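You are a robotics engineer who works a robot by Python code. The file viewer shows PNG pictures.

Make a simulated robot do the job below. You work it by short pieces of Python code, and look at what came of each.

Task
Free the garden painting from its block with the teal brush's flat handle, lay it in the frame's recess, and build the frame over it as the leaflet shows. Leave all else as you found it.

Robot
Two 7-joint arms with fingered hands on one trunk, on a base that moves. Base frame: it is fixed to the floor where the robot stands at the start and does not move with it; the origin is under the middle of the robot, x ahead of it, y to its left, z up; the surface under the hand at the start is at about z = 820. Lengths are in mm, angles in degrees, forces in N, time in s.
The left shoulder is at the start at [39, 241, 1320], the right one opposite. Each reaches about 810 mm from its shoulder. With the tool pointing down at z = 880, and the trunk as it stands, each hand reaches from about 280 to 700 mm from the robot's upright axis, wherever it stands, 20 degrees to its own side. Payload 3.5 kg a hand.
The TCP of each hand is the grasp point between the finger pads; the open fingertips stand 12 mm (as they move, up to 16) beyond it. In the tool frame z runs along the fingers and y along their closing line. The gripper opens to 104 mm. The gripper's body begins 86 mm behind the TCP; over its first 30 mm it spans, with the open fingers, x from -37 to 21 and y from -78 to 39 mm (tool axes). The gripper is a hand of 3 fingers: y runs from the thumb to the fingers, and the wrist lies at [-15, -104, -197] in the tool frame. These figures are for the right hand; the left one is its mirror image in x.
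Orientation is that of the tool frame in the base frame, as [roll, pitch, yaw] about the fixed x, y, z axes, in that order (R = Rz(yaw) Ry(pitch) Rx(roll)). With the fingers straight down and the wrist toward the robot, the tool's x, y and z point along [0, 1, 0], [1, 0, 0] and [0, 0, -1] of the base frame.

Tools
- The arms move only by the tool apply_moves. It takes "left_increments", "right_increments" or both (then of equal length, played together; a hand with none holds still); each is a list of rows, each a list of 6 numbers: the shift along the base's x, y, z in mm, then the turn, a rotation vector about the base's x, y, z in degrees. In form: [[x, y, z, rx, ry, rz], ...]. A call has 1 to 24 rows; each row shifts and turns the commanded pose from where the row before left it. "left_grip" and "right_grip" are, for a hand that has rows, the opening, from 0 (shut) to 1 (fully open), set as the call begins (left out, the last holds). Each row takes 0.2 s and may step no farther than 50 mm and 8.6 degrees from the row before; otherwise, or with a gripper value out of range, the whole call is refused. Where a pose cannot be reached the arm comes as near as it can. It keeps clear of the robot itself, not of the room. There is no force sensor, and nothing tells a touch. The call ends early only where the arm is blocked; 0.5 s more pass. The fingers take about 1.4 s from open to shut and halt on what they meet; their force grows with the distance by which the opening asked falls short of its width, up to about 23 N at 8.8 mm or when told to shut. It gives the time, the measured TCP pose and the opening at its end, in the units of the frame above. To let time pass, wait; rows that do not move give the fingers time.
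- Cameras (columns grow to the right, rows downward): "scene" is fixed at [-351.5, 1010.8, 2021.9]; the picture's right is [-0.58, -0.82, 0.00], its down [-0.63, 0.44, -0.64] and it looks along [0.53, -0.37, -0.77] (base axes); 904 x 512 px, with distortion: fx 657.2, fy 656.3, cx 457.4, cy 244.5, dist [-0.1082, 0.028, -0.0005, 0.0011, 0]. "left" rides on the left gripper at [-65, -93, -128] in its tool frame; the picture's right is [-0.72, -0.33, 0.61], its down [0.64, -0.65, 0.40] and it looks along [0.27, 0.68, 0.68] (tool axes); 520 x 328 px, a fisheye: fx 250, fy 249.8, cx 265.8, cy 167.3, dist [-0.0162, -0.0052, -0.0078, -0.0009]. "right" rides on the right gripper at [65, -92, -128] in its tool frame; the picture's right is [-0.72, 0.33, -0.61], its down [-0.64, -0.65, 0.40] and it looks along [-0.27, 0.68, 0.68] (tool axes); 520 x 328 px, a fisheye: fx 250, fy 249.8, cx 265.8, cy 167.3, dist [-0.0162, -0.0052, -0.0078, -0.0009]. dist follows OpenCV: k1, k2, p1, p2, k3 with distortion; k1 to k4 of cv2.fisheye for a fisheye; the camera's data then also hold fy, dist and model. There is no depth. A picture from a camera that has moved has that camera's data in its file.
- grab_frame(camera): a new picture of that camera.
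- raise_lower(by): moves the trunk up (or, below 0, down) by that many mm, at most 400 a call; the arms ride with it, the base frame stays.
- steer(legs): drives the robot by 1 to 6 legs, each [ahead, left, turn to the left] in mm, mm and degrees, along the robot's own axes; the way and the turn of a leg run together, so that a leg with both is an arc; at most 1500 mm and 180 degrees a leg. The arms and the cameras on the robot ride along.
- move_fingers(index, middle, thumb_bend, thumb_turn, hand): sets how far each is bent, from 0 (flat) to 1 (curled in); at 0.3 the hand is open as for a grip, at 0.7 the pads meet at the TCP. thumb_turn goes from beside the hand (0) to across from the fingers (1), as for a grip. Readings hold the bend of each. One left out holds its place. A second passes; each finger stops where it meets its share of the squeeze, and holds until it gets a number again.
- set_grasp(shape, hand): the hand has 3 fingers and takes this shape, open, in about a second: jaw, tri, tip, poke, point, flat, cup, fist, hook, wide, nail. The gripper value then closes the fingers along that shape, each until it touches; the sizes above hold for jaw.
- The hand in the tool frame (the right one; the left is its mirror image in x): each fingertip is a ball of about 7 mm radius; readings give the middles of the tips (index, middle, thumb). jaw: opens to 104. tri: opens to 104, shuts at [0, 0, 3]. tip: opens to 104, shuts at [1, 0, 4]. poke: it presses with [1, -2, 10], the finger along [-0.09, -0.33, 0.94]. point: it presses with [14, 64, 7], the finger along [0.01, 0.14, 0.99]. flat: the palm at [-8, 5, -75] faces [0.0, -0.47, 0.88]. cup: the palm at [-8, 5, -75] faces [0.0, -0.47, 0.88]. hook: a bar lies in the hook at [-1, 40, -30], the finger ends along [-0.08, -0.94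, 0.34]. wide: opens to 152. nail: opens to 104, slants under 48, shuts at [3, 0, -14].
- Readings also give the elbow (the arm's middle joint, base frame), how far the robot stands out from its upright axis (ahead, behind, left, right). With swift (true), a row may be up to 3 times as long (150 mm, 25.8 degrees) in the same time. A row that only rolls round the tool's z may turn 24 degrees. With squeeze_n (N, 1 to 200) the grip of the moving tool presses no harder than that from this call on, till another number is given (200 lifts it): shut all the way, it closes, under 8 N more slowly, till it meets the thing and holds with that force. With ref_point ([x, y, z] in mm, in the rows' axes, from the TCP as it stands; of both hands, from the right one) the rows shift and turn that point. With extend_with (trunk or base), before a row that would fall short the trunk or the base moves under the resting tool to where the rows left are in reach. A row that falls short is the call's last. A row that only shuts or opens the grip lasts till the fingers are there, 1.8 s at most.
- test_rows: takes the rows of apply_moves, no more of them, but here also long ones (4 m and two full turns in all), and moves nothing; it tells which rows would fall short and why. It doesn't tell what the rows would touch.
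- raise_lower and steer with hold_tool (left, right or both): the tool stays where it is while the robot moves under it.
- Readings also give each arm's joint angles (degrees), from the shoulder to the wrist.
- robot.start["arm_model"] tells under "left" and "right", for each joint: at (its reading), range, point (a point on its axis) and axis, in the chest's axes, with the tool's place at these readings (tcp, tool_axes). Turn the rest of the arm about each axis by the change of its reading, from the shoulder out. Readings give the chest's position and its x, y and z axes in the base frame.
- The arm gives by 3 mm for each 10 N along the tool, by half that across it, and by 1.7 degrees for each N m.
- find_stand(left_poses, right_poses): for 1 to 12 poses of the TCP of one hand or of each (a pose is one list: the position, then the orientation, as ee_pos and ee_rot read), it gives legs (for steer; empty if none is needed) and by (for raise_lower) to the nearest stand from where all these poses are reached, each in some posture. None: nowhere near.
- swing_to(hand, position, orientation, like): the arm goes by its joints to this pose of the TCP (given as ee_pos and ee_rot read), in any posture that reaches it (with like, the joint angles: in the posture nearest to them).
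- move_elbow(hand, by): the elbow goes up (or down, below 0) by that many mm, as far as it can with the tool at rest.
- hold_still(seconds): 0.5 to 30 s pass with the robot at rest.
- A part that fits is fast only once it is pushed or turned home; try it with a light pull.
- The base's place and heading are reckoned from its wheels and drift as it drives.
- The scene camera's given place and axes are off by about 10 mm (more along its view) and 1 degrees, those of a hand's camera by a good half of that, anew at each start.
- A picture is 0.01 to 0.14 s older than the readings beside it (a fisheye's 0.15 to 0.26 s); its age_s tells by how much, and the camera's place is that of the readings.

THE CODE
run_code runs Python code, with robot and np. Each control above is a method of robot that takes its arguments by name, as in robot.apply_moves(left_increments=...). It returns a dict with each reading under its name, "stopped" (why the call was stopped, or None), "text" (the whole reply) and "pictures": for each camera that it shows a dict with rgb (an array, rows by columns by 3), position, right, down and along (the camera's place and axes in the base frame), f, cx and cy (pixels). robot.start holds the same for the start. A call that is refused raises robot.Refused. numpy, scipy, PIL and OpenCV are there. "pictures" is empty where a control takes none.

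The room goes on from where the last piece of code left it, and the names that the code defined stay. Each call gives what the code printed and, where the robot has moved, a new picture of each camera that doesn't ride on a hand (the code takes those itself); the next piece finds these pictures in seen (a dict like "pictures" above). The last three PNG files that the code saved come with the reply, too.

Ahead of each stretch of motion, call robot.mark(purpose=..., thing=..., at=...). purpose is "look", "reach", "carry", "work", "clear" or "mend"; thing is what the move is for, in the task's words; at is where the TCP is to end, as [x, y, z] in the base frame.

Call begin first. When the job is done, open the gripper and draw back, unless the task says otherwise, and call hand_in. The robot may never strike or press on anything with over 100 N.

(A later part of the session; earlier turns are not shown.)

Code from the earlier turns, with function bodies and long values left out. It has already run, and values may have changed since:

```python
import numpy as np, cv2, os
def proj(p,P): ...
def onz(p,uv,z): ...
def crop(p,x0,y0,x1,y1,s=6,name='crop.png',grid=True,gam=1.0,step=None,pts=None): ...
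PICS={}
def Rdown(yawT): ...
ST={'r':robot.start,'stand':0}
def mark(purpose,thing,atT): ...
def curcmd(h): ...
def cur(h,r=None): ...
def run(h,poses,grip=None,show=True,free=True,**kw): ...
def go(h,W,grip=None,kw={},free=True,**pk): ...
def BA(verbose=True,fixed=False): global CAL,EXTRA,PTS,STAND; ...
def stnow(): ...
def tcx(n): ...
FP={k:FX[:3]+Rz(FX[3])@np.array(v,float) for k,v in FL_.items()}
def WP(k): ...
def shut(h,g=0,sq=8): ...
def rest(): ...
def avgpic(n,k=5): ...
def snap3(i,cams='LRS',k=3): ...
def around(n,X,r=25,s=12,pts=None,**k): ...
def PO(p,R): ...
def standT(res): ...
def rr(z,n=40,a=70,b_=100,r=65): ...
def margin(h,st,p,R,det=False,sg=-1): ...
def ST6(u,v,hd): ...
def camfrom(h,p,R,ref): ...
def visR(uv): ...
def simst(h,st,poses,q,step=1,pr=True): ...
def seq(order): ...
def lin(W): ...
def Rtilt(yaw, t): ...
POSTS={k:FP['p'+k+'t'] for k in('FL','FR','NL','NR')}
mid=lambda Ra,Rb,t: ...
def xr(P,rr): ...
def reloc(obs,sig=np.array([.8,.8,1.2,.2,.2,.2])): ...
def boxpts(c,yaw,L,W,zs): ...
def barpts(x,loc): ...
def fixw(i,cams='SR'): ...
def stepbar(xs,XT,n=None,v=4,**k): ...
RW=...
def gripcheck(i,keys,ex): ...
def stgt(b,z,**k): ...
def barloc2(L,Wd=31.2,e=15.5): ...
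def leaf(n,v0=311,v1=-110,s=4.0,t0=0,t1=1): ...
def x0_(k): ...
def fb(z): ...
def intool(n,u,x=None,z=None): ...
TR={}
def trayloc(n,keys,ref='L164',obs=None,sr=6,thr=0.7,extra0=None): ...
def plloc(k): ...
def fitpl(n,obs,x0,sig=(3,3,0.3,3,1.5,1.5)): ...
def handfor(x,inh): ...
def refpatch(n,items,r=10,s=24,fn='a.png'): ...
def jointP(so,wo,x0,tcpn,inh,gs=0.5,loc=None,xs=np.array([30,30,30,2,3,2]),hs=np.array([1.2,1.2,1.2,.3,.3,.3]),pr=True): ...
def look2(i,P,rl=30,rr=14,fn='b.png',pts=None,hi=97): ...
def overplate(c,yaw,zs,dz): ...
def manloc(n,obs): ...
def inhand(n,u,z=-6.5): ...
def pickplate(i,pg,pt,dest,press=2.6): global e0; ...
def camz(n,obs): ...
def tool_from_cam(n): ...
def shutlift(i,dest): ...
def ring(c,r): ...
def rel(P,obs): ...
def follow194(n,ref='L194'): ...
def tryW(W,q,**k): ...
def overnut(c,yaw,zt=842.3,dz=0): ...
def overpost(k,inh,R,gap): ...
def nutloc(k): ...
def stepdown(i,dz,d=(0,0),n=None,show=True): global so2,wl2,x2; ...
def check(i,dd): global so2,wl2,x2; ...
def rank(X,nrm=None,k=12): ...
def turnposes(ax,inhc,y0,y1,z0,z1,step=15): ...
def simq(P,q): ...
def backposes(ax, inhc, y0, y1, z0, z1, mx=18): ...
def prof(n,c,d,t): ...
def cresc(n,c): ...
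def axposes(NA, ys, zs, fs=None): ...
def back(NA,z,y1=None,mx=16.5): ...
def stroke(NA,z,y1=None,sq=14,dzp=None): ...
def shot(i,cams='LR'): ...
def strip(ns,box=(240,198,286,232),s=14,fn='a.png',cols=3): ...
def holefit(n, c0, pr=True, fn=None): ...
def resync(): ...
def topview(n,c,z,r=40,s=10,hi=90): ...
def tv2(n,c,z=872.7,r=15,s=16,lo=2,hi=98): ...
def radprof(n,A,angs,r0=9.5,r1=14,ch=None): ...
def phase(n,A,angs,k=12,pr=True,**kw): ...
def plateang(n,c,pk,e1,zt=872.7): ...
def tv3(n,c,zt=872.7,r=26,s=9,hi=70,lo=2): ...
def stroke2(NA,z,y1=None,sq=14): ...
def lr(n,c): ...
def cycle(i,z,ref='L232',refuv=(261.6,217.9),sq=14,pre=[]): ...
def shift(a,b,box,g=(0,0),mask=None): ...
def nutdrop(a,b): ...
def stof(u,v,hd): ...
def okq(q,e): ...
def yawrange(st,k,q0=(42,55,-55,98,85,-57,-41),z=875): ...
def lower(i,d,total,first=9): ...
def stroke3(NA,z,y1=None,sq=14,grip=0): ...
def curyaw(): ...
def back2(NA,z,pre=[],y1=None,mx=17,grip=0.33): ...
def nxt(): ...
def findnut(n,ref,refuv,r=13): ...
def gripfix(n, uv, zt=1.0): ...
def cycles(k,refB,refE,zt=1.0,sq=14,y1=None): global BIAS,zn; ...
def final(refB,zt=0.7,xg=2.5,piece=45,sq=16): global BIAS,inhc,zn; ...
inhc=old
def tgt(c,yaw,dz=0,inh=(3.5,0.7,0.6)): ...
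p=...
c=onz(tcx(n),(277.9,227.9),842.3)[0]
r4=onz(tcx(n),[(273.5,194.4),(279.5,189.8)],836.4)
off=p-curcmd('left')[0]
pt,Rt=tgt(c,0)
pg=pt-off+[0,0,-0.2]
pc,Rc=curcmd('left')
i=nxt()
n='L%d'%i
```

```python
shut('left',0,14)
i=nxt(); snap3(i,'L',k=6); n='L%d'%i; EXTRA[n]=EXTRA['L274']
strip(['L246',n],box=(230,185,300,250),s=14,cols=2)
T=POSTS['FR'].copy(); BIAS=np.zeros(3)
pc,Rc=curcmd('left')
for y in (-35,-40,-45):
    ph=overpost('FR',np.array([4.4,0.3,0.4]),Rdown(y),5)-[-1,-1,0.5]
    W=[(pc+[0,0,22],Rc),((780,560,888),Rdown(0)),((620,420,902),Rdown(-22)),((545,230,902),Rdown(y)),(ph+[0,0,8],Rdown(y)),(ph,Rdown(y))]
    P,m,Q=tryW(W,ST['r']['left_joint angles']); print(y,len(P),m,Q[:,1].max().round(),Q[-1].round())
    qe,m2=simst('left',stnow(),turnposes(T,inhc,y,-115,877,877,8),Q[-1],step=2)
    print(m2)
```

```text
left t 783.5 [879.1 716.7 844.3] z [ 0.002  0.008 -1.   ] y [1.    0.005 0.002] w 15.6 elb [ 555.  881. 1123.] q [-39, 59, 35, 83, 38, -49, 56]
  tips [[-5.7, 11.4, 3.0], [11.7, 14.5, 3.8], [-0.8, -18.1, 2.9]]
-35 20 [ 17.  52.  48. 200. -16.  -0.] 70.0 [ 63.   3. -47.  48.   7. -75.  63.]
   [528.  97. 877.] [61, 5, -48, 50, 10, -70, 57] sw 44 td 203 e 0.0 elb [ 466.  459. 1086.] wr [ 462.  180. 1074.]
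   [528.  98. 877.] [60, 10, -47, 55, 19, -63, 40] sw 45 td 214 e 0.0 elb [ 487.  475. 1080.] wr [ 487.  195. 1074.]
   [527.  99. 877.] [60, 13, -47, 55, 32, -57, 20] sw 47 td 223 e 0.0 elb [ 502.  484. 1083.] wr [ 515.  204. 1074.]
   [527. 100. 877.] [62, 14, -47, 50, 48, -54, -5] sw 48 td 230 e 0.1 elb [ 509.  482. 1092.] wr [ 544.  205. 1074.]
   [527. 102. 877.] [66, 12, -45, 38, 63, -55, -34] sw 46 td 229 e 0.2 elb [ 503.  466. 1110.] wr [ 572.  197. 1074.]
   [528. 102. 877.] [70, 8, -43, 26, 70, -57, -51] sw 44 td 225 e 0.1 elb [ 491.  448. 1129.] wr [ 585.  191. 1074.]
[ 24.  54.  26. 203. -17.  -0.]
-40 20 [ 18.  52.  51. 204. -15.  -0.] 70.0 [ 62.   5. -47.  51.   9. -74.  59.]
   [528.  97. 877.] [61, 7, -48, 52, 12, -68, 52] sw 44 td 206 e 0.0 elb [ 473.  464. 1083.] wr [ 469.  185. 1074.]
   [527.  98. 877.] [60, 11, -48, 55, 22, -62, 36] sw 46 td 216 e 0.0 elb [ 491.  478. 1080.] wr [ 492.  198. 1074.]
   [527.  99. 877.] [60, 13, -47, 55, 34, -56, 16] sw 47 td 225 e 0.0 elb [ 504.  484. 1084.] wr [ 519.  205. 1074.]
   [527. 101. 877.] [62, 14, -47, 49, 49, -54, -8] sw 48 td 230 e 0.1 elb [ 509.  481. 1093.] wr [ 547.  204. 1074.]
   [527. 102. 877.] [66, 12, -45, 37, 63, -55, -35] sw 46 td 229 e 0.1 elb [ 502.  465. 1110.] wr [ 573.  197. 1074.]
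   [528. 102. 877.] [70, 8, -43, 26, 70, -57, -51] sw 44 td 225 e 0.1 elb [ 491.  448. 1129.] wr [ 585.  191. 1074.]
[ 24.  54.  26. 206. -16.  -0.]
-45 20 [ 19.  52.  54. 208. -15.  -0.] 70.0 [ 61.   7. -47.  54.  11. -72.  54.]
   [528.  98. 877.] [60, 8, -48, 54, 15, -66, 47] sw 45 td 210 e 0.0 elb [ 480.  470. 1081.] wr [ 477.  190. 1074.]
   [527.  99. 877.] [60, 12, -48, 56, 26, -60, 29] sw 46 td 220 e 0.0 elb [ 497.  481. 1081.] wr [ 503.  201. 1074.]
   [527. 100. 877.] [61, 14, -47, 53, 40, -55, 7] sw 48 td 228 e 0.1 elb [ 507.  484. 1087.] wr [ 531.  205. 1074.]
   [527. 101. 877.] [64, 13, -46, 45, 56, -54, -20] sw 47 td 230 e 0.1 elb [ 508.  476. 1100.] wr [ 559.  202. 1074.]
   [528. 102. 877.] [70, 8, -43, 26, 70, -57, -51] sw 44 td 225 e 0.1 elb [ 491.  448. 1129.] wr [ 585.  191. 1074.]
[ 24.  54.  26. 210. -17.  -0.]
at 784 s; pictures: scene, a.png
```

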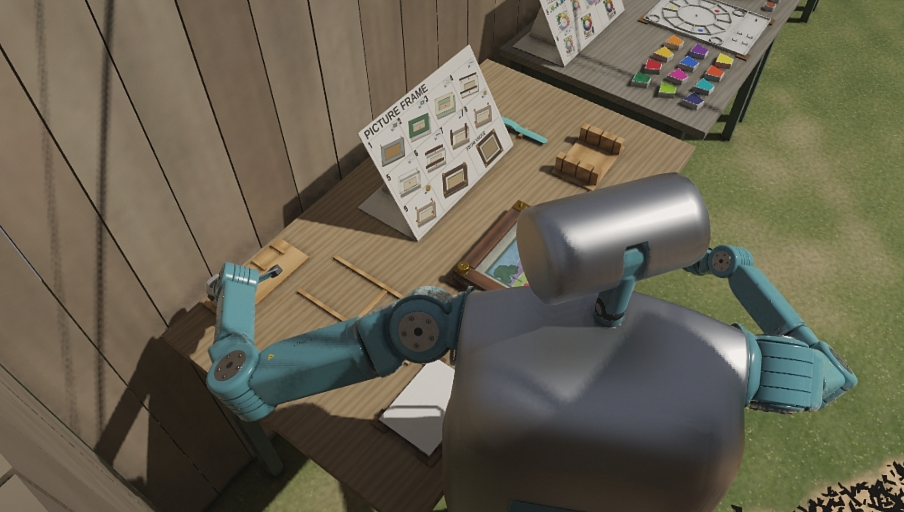

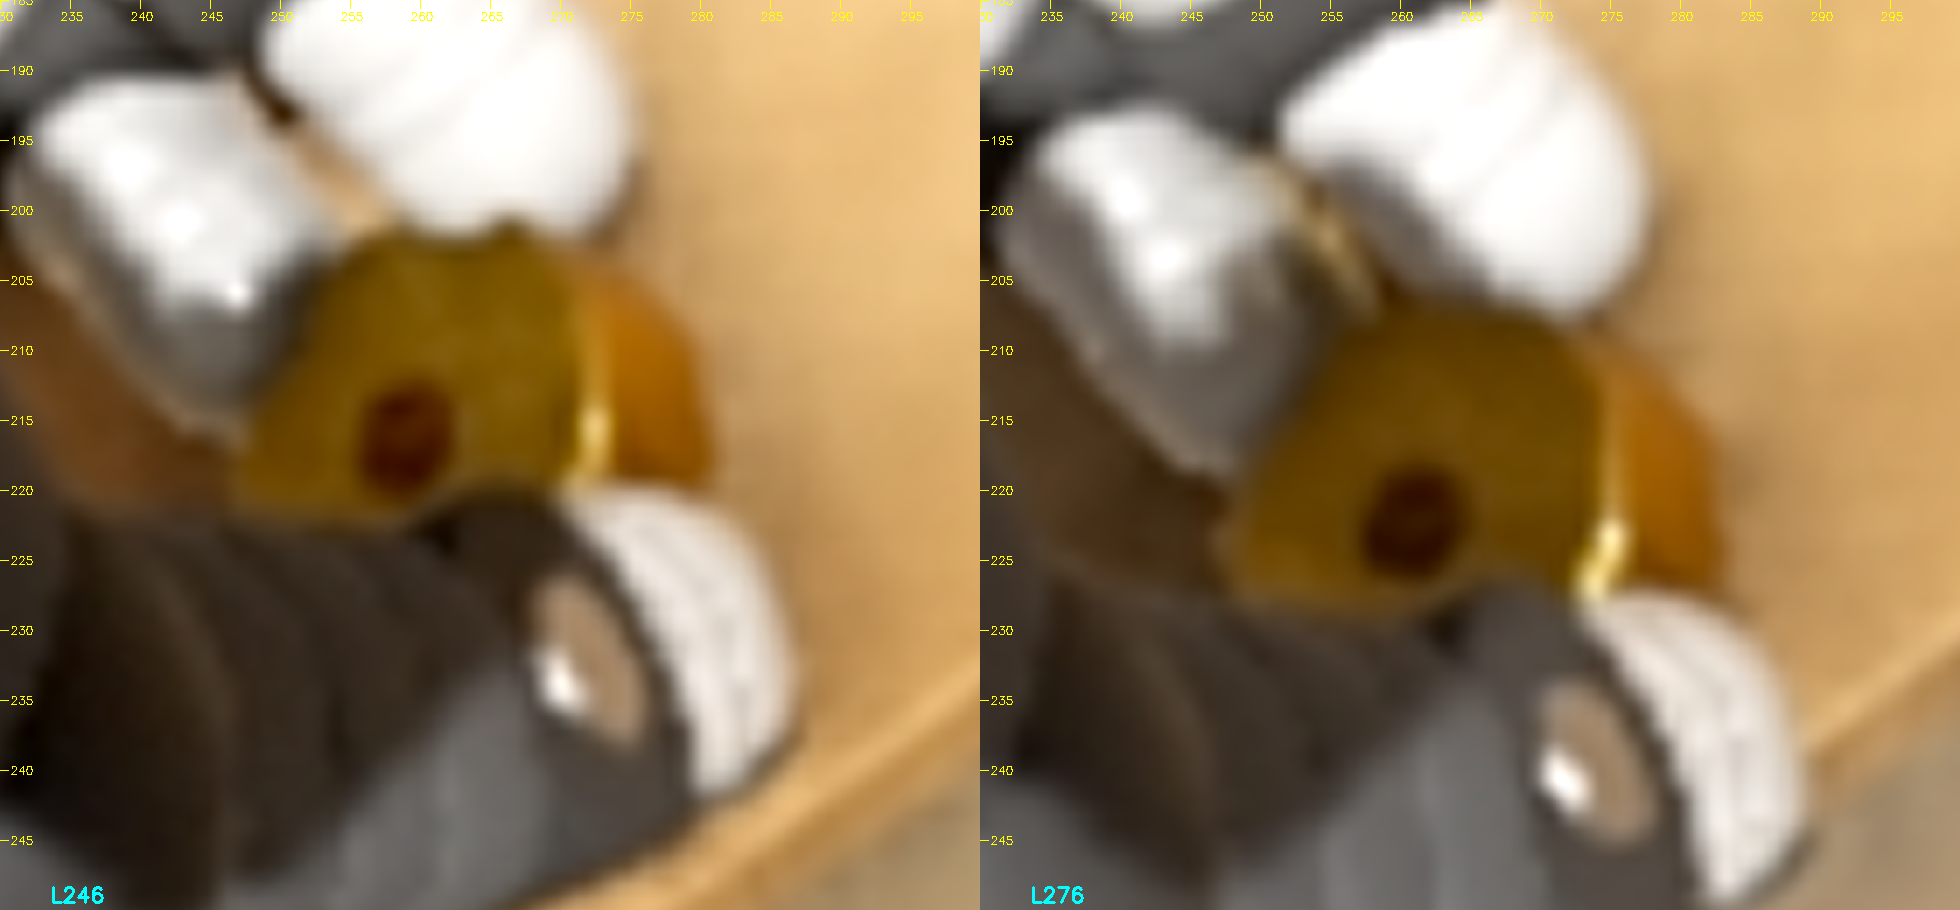

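```python
inh=inhand(n,(261.1,222.2),0.8); print(inh)
y=-40; ph=overpost('FR',inh,Rdown(y),6)-[-1,-1,0.5]
W=[(pc+[0,0,24],Rc),((780,560,888),Rdown(0)),((620,420,904),Rdown(-22)),((545,230,904),Rdown(y)),(ph+[0,0,8],Rdown(y)),(ph,Rdown(y))]
mark('carry','nut',ph)
go('left',W,free=False,rad=40)
i=nxt(); shot(i); n='L%d'%i
crop(PICS[n],0,0,519,327,s=3,name='a.png',gam=0.8,pts=proj(tcx(n),np.array([WP(k) for k in ('cwTL','cwTR','cwBL','cwBR','pNRt','pFRt','rNRo','rNRi')])))
look2(i,T+[0,0,8],30,16,pts=np.array([T,T+[0,0,19.5]]))
```

```text
[ 4.45292709 -3.31260854  0.8       ]
left t 788.2 [532.3  96.3 892.2] z [ 0.003  0.    -1.   ] y [ 0.768 -0.64   0.002] w 15.0 elb [ 465.  453. 1092.] q [62, 4, -45, 50, 7, -73, 58]
   err [ 0.3  0.7 -0.3] [ 0.02 -0.15  0.21]
dev [ 0.5   0.96 -0.04] [[-7.5, 9.9, 2.9], [11.7, 13.5, 4.4], [-0.3, -16.8, 1.9]] 15.0
at 789 s; pictures: scene, a.png, b.png
```

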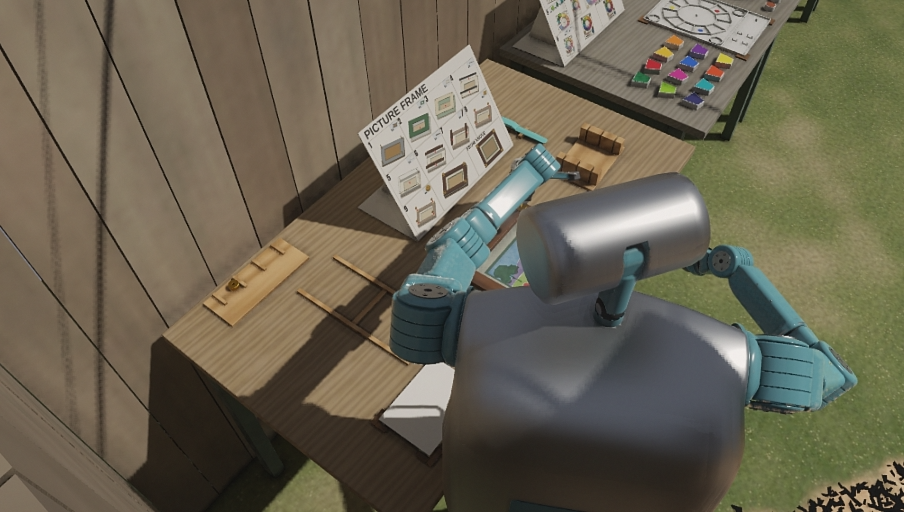

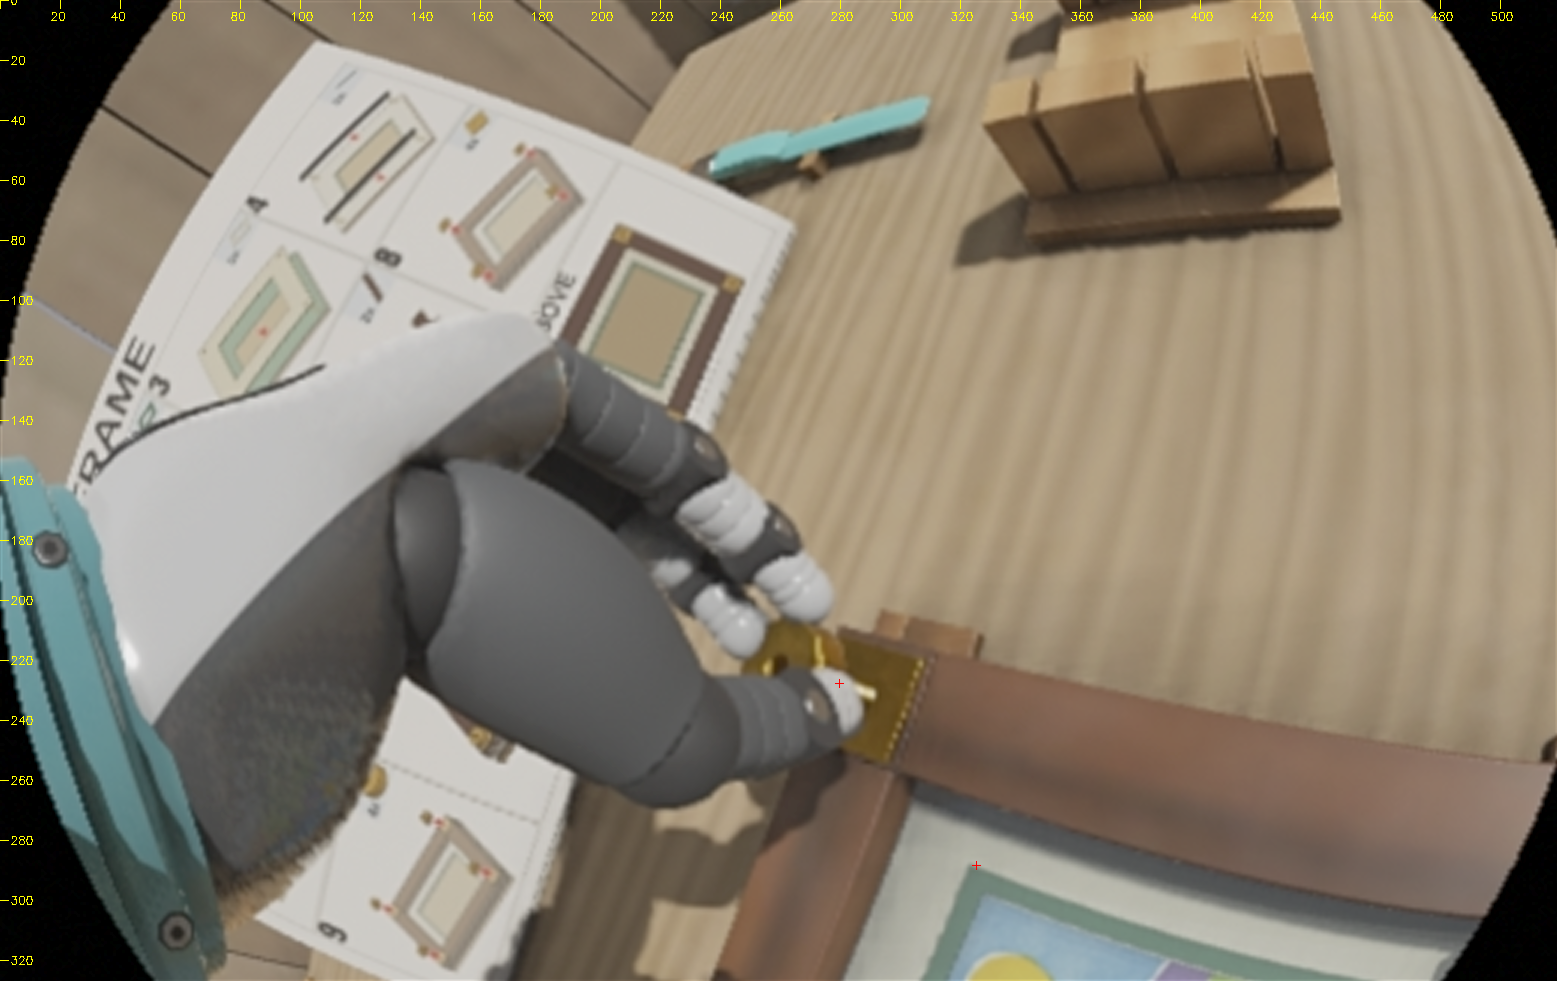

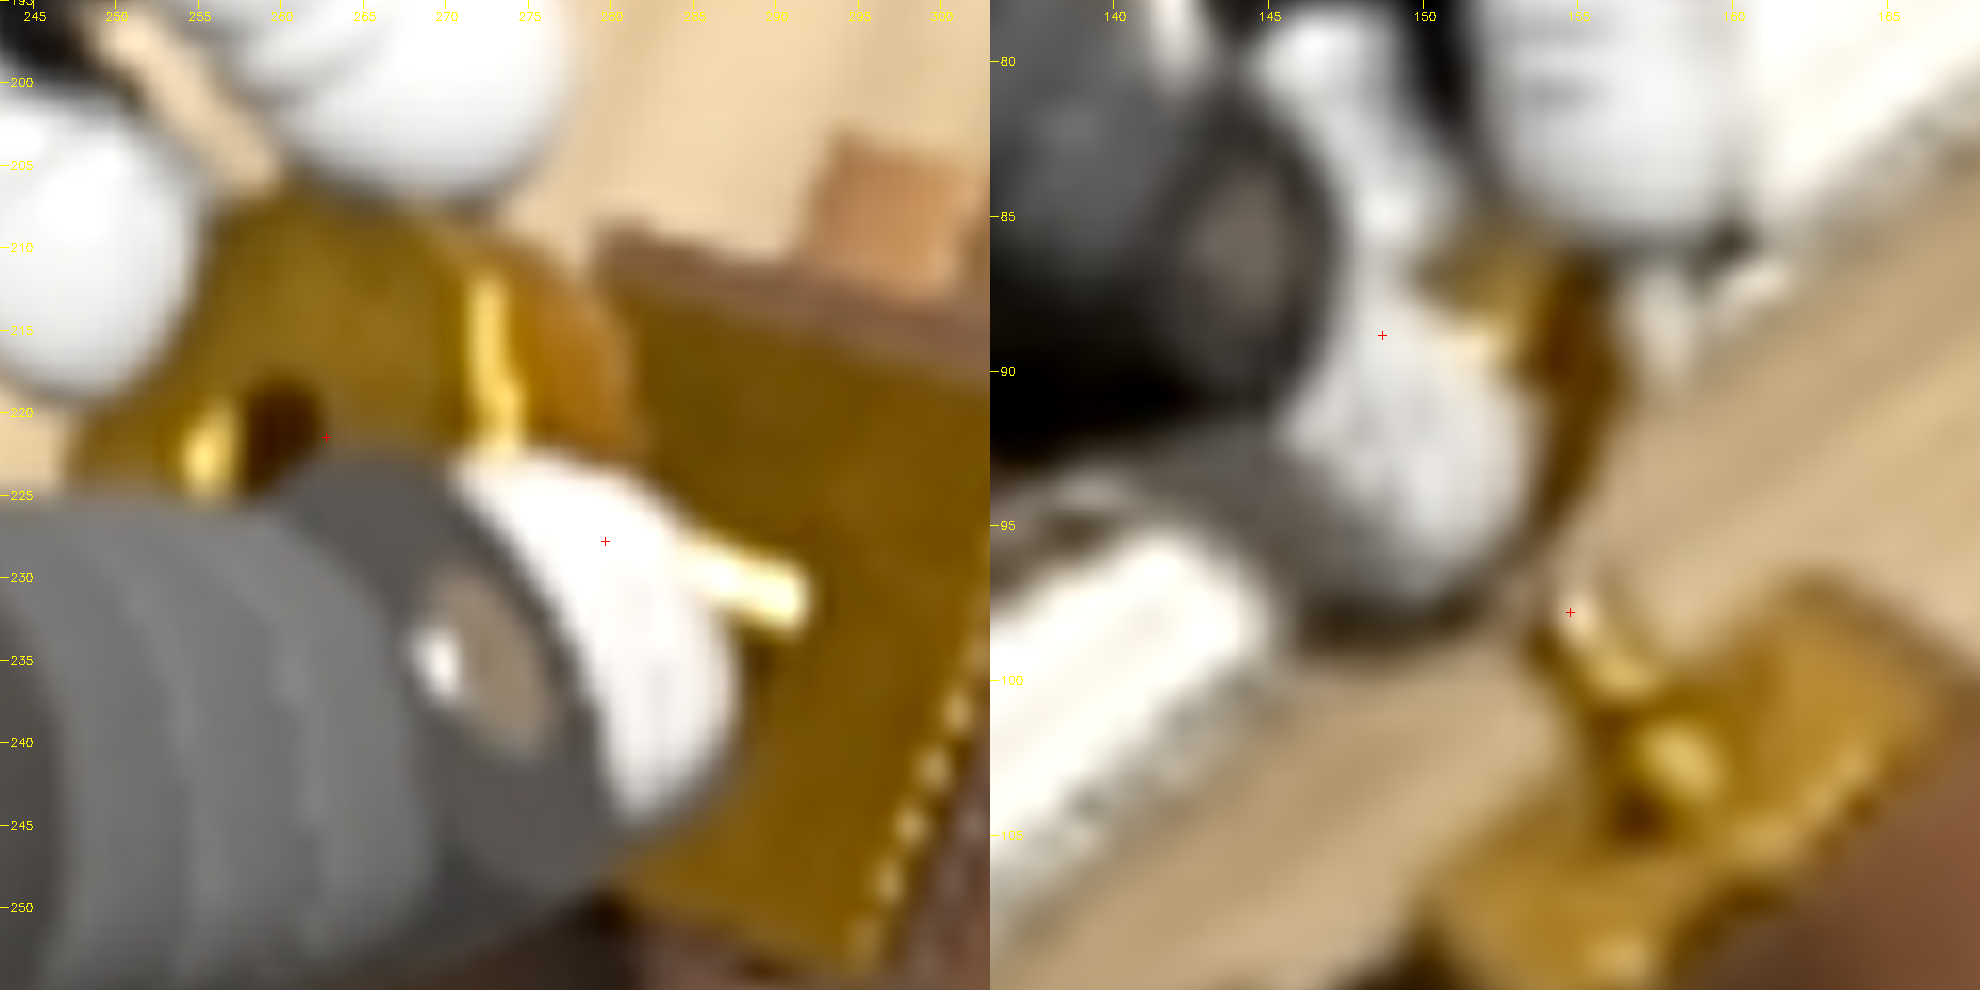

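```python
print({k:np.round(v,1).tolist() for k,v in FP.items()}); print(RW); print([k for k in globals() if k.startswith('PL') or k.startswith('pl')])
cands=[('cwTR'),tuple(np.r_[T[:2],858]),tuple(np.r_[T[:2]+[-14,-14],858]),tuple(np.r_[T[:2]+[-14,14],858]),tuple(np.r_[T[:2]+[14,-14],858]),tuple(T+[0,0,19.5]+[-2,1,0])]
refpatch(n,cands,r=10,s=24)
```

```text
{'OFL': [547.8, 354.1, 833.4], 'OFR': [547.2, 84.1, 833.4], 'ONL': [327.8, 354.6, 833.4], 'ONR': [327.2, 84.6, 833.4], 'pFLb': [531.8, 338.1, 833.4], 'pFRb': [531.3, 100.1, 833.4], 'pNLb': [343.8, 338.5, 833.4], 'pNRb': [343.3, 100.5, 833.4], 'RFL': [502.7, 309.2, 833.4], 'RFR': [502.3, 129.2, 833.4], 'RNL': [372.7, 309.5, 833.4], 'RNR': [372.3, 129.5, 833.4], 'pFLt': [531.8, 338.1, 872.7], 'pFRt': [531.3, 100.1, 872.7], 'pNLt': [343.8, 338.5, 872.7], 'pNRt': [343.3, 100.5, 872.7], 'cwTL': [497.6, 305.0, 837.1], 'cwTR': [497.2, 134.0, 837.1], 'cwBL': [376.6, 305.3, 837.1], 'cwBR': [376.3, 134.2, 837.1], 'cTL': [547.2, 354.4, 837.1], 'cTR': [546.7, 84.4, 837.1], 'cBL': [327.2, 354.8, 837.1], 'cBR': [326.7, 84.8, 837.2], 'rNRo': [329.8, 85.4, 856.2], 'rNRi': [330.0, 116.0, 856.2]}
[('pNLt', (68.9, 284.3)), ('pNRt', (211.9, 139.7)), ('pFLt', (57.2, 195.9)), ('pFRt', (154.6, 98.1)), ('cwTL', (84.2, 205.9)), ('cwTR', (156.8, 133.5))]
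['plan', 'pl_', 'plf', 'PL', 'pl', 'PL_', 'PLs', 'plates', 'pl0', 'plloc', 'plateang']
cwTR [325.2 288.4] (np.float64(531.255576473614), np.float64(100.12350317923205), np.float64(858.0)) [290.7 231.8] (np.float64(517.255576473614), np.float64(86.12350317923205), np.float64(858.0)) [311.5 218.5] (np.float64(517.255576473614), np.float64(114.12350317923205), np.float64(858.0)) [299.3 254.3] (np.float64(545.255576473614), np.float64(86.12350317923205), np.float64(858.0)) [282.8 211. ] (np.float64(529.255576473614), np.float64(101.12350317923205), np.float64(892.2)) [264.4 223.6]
at 789 s; pictures: a.png
```

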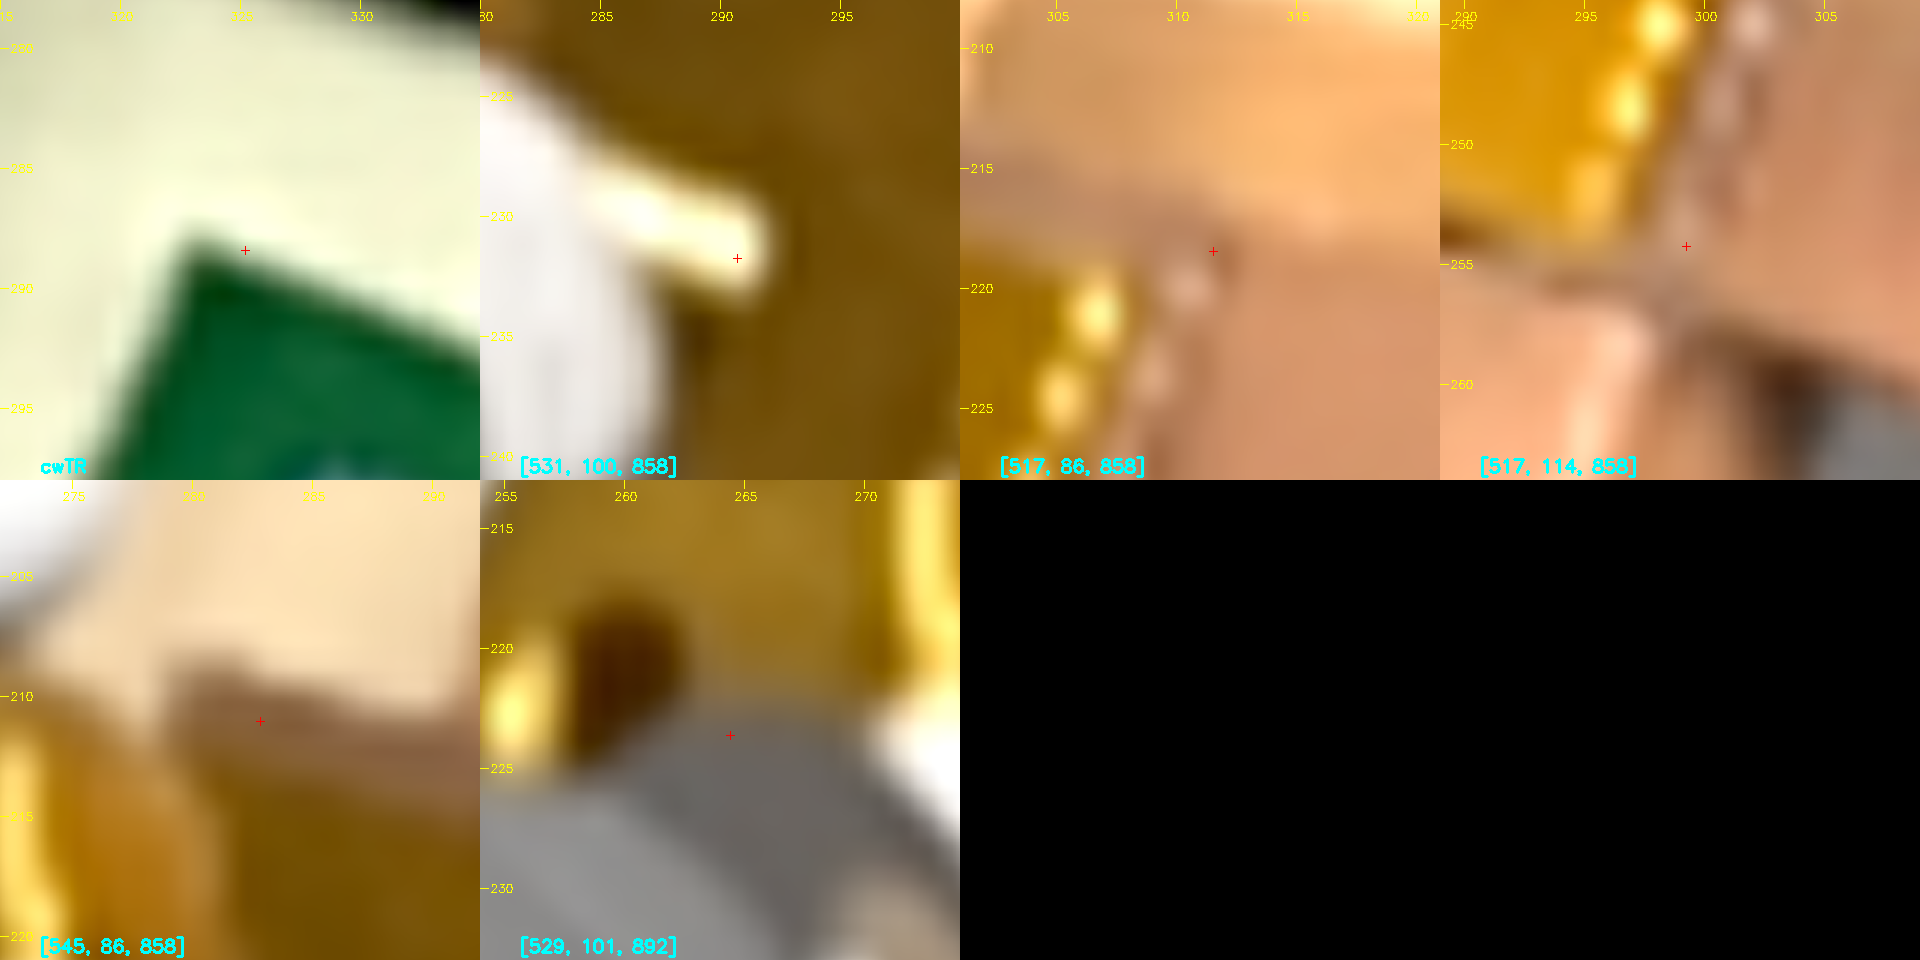

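```python
uv=(258.8,221.9); inh=inhand(n,uv,0.8); print(inh)
wl=[(n,'cwTR',(322.6,287.6),0.3),(n,tuple(np.r_[T[:2]+[-13.3,-13.3],858]),(307.9,219.3),0.6),(n,tuple(np.r_[T[:2]+[-13.3,13.3],858]),(295.9,254.4),0.6),(n,tuple(np.r_[T[:2],858]),(288.8,231.4),0.8)]
x=jointP([(n,'top',uv,0.3)],wl+fixw(i,'R'),[*T[:2],892,0,0,0],n,inh,gs=0.8,loc=nutloc)
print('offset',(x[:3]-T).round(2))
pts=np.array([T,x[:3]]+list(ring(x[:3],11.8))+list(ring(x[:3]-[0,0,13.5],11.8)))
look2(i,T+[0,0,10],26,14,pts=pts)
```

```text
[ 5.64789673 -1.98795167  0.8       ]
x [533.04 100.86 891.62   0.    -0.     0.  ] sd [0.79 0.38 1.13 2.   3.   2.  ]
{'L277': [0.88, -0.88, -0.75, -0.05, -0.22, 0.02], 'R277': [0.28, -0.5, -0.42, -0.03, 0.03, 0.01]}
[('L277', [518.0, 113.0, 858.0], [0.4, -1.7])]
in tool [ 5.65 -1.99  0.8 ] true tcp [530.9  95.3 892.4] cmd [531.9  95.6 892.5]
offset [ 1.79  0.74 18.92]
at 789 s; pictures: b.png
```

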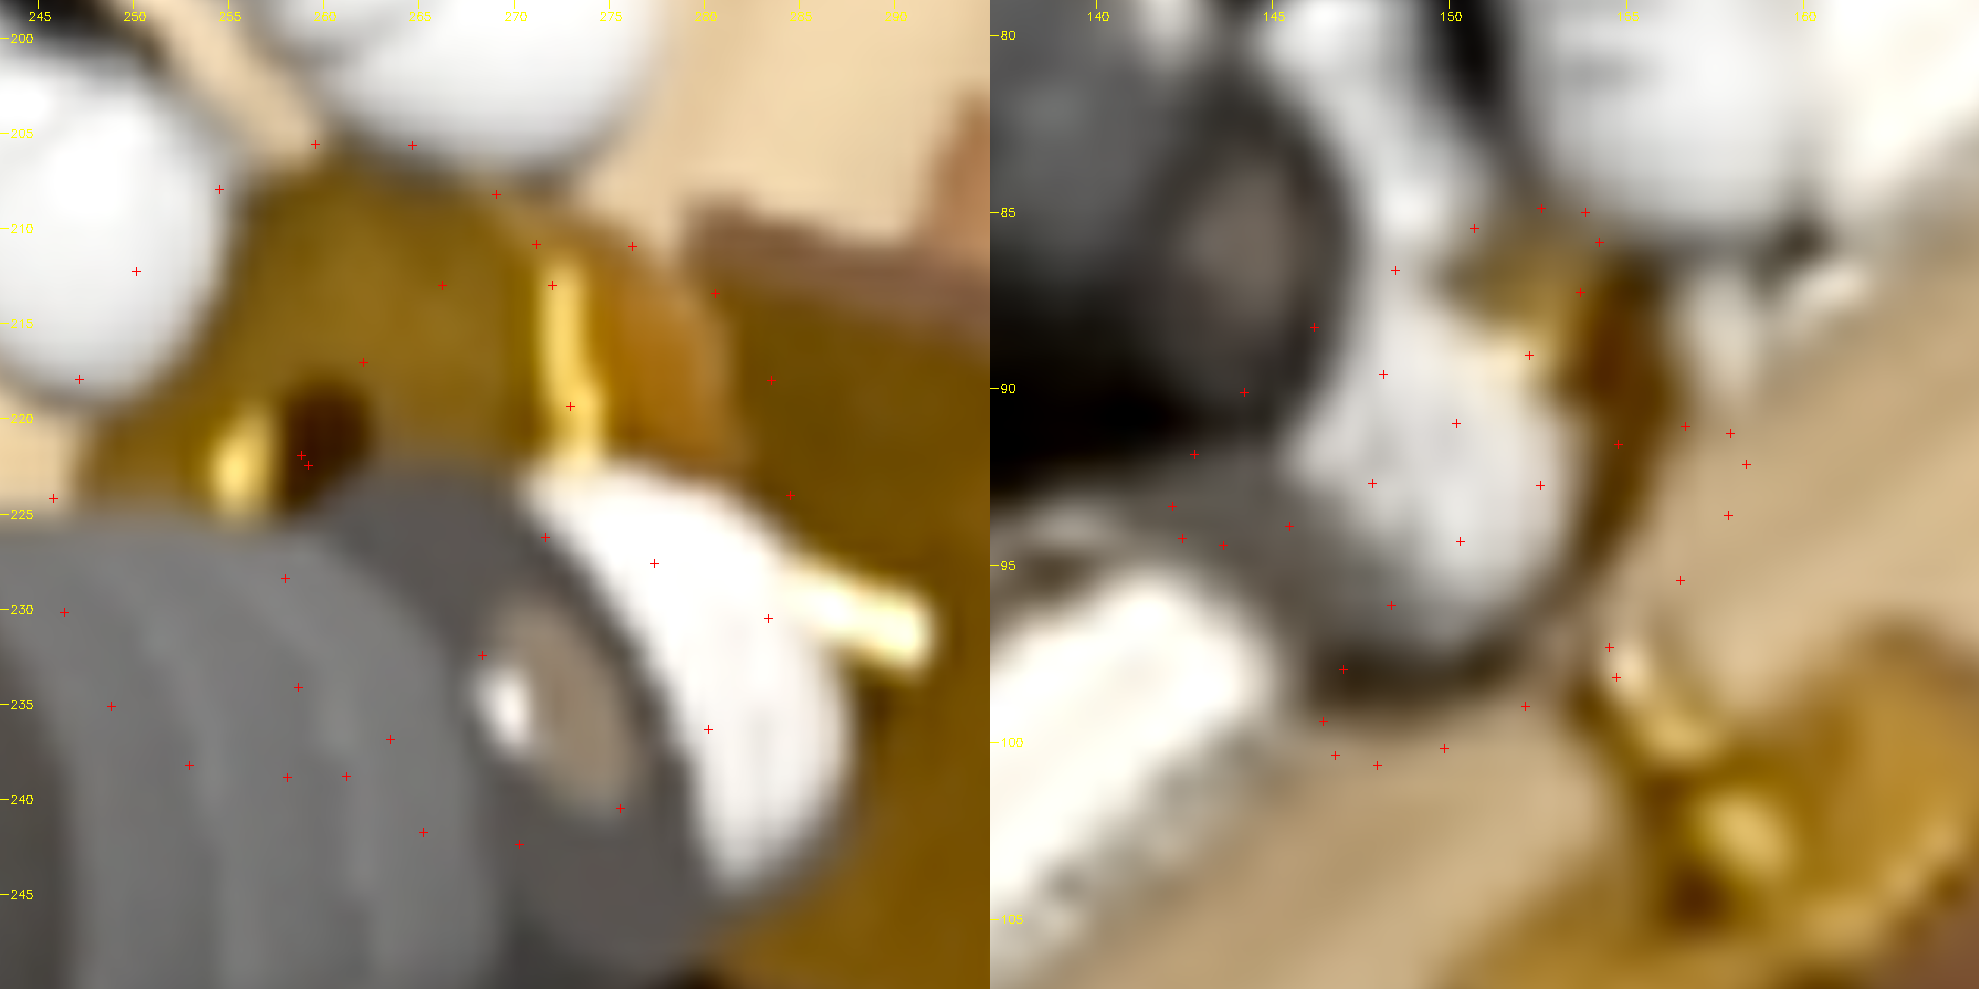

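```python
i=nxt(); lower(i,[-1.7,-0.7],17.2)
```

```text
left t 789.9 [530.1  94.7 884.2] z [ 0.004 -0.001 -1.   ] y [ 0.769 -0.64   0.004] w 14.6 elb [ 458.  454. 1087.] q [62, 3, -45, 49, 7, -72, 58]
   err [-0.2 -0.1  0.7] [-0.07 -0.23  0.22]
dev [-0.65 -1.1   0.78] [[-6.1, 10.0, 3.9], [10.4, 13.9, 3.9], [0.9, -18.5, 3.2]]
left t 790.7 [530.9  95.7 877.3] z [ 0.006 -0.002 -1.   ] y [ 0.768 -0.64   0.006] w 14.5 elb [ 461.  453. 1090.] q [62, 3, -45, 47, 6, -70, 58]
   err [0.7 0.8 2. ] [-0.1  -0.37  0.21]
dev [0.53 0.68 1.84] [[-6.1, 9.5, 2.7], [9.8, 13.4, 2.8], [0.9, -18.5, 3.2]] 14.5
dev rel [ 0.03 -0.28  1.88]
at 791 s; pictures: scene, b.png
```

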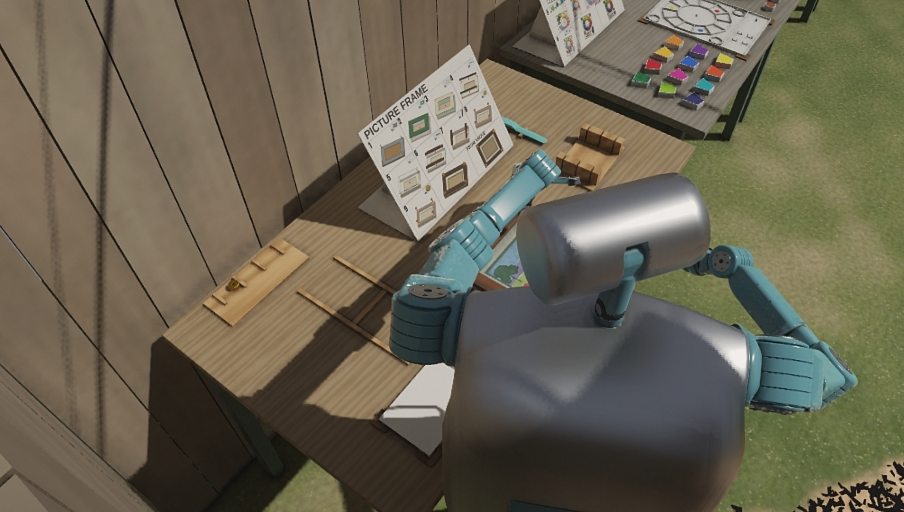

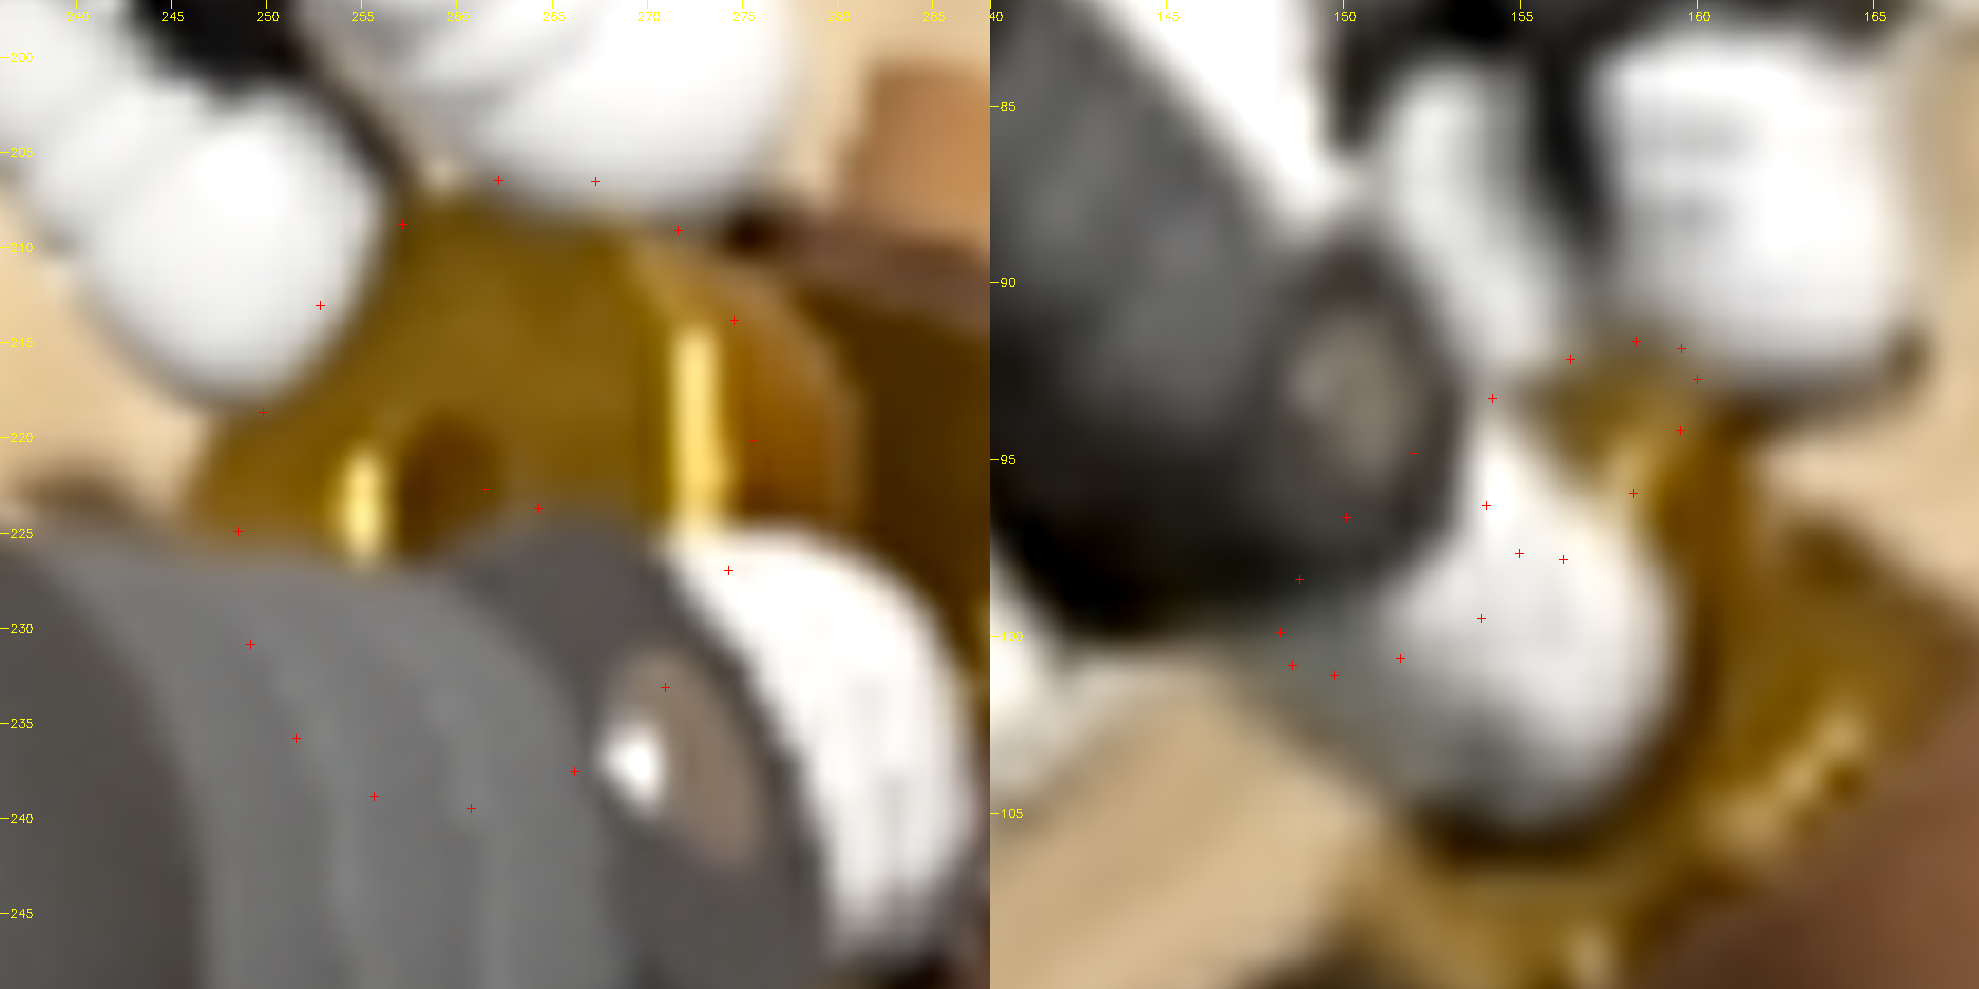

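```python
n='L%d'%i; inh=inhand(n,(258.2,223.2),0.5); print(inh)
pc,Rc=curcmd('left'); inhc=np.array([inh[0],inh[1],0]); ax=(pc+Rc@inhc)[:2]; print(ax,T)
NA=dict(ax0=ax,ax1=ax,ya=-40,yb=-104,dz=0.0)
P=axposes(NA,np.linspace(-40,-104,9)[1:],[pc[2]]*8); print(simst('left',stnow(),P,ST['r']['left_joint angles']))
zn=stroke3(NA,pc[2],grip=None)
i=nxt(); shot(i); look2(i,T+[0,0,2],26,14,pts=np.array([T,T+[0,0,3]]+list(ring(T+[0,0,3],11.6))))
```

```text
[ 6.18417064 -2.82602205  0.5       ]
[532.04114525 101.43694092] [531.25557647 100.12350318 872.7       ]
   [529.  95. 875.] [60, 5, -45, 50, 11, -67, 50] sw 42 td 202 e 0.0 elb [ 468.  463. 1083.] wr [ 471.  183. 1073.]
   [528.  96. 875.] [60, 8, -45, 53, 15, -64, 42] sw 42 td 208 e 0.0 elb [ 478.  470. 1080.] wr [ 483.  191. 1073.]
   [528.  96. 875.] [59, 10, -45, 54, 21, -61, 32] sw 43 td 213 e 0.0 elb [ 487.  476. 1079.] wr [ 495.  197. 1073.]
   [527.  97. 875.] [59, 11, -45, 54, 28, -58, 22] sw 44 td 217 e 0.0 elb [ 494.  480. 1080.] wr [ 509.  201. 1073.]
   [526.  98. 875.] [60, 12, -45, 53, 35, -56, 11] sw 45 td 221 e 0.0 elb [ 500.  482. 1083.] wr [ 523.  203. 1073.]
   [526.  98. 875.] [61, 13, -45, 50, 43, -54, -1] sw 45 td 225 e 0.1 elb [ 503.  481. 1088.] wr [ 537.  203. 1073.]
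   [526.  99. 875.] [62, 12, -44, 46, 51, -54, -15] sw 45 td 226 e 0.1 elb [ 504.  477. 1094.] wr [ 551.  202. 1073.]
   [525. 100. 875.] [64, 11, -43, 40, 58, -55, -29] sw 44 td 227 e 0.1 elb [ 501.  469. 1104.] wr [ 565.  198. 1073.]
(array([ 64.46993675,  11.228406  , -43.19870946,  39.93595512,  58.31090298, -54.61662953, -29.15070224]), array([ 28.,  54.,  40., 202., -14.,  -0.]))
left t 793.3 [525.5  99.2 877.3] z [ 0.003 -0.002 -1.   ] y [-0.239 -0.971  0.001] w 14.6 elb [ 501.  471. 1105.] q [64, 12, -43, 40, 58, -55, -29]
   err [ 0.1 -0.9  2.2] [-0.11 -0.16  0.17]
dev [ 0.35 -0.59  2.09] [[-5.8, 9.8, 4.1], [11.0, 11.7, 2.8], [-1.2, -17.5, 2.7]] 14.5
at 794 s; pictures: scene, b.png
```

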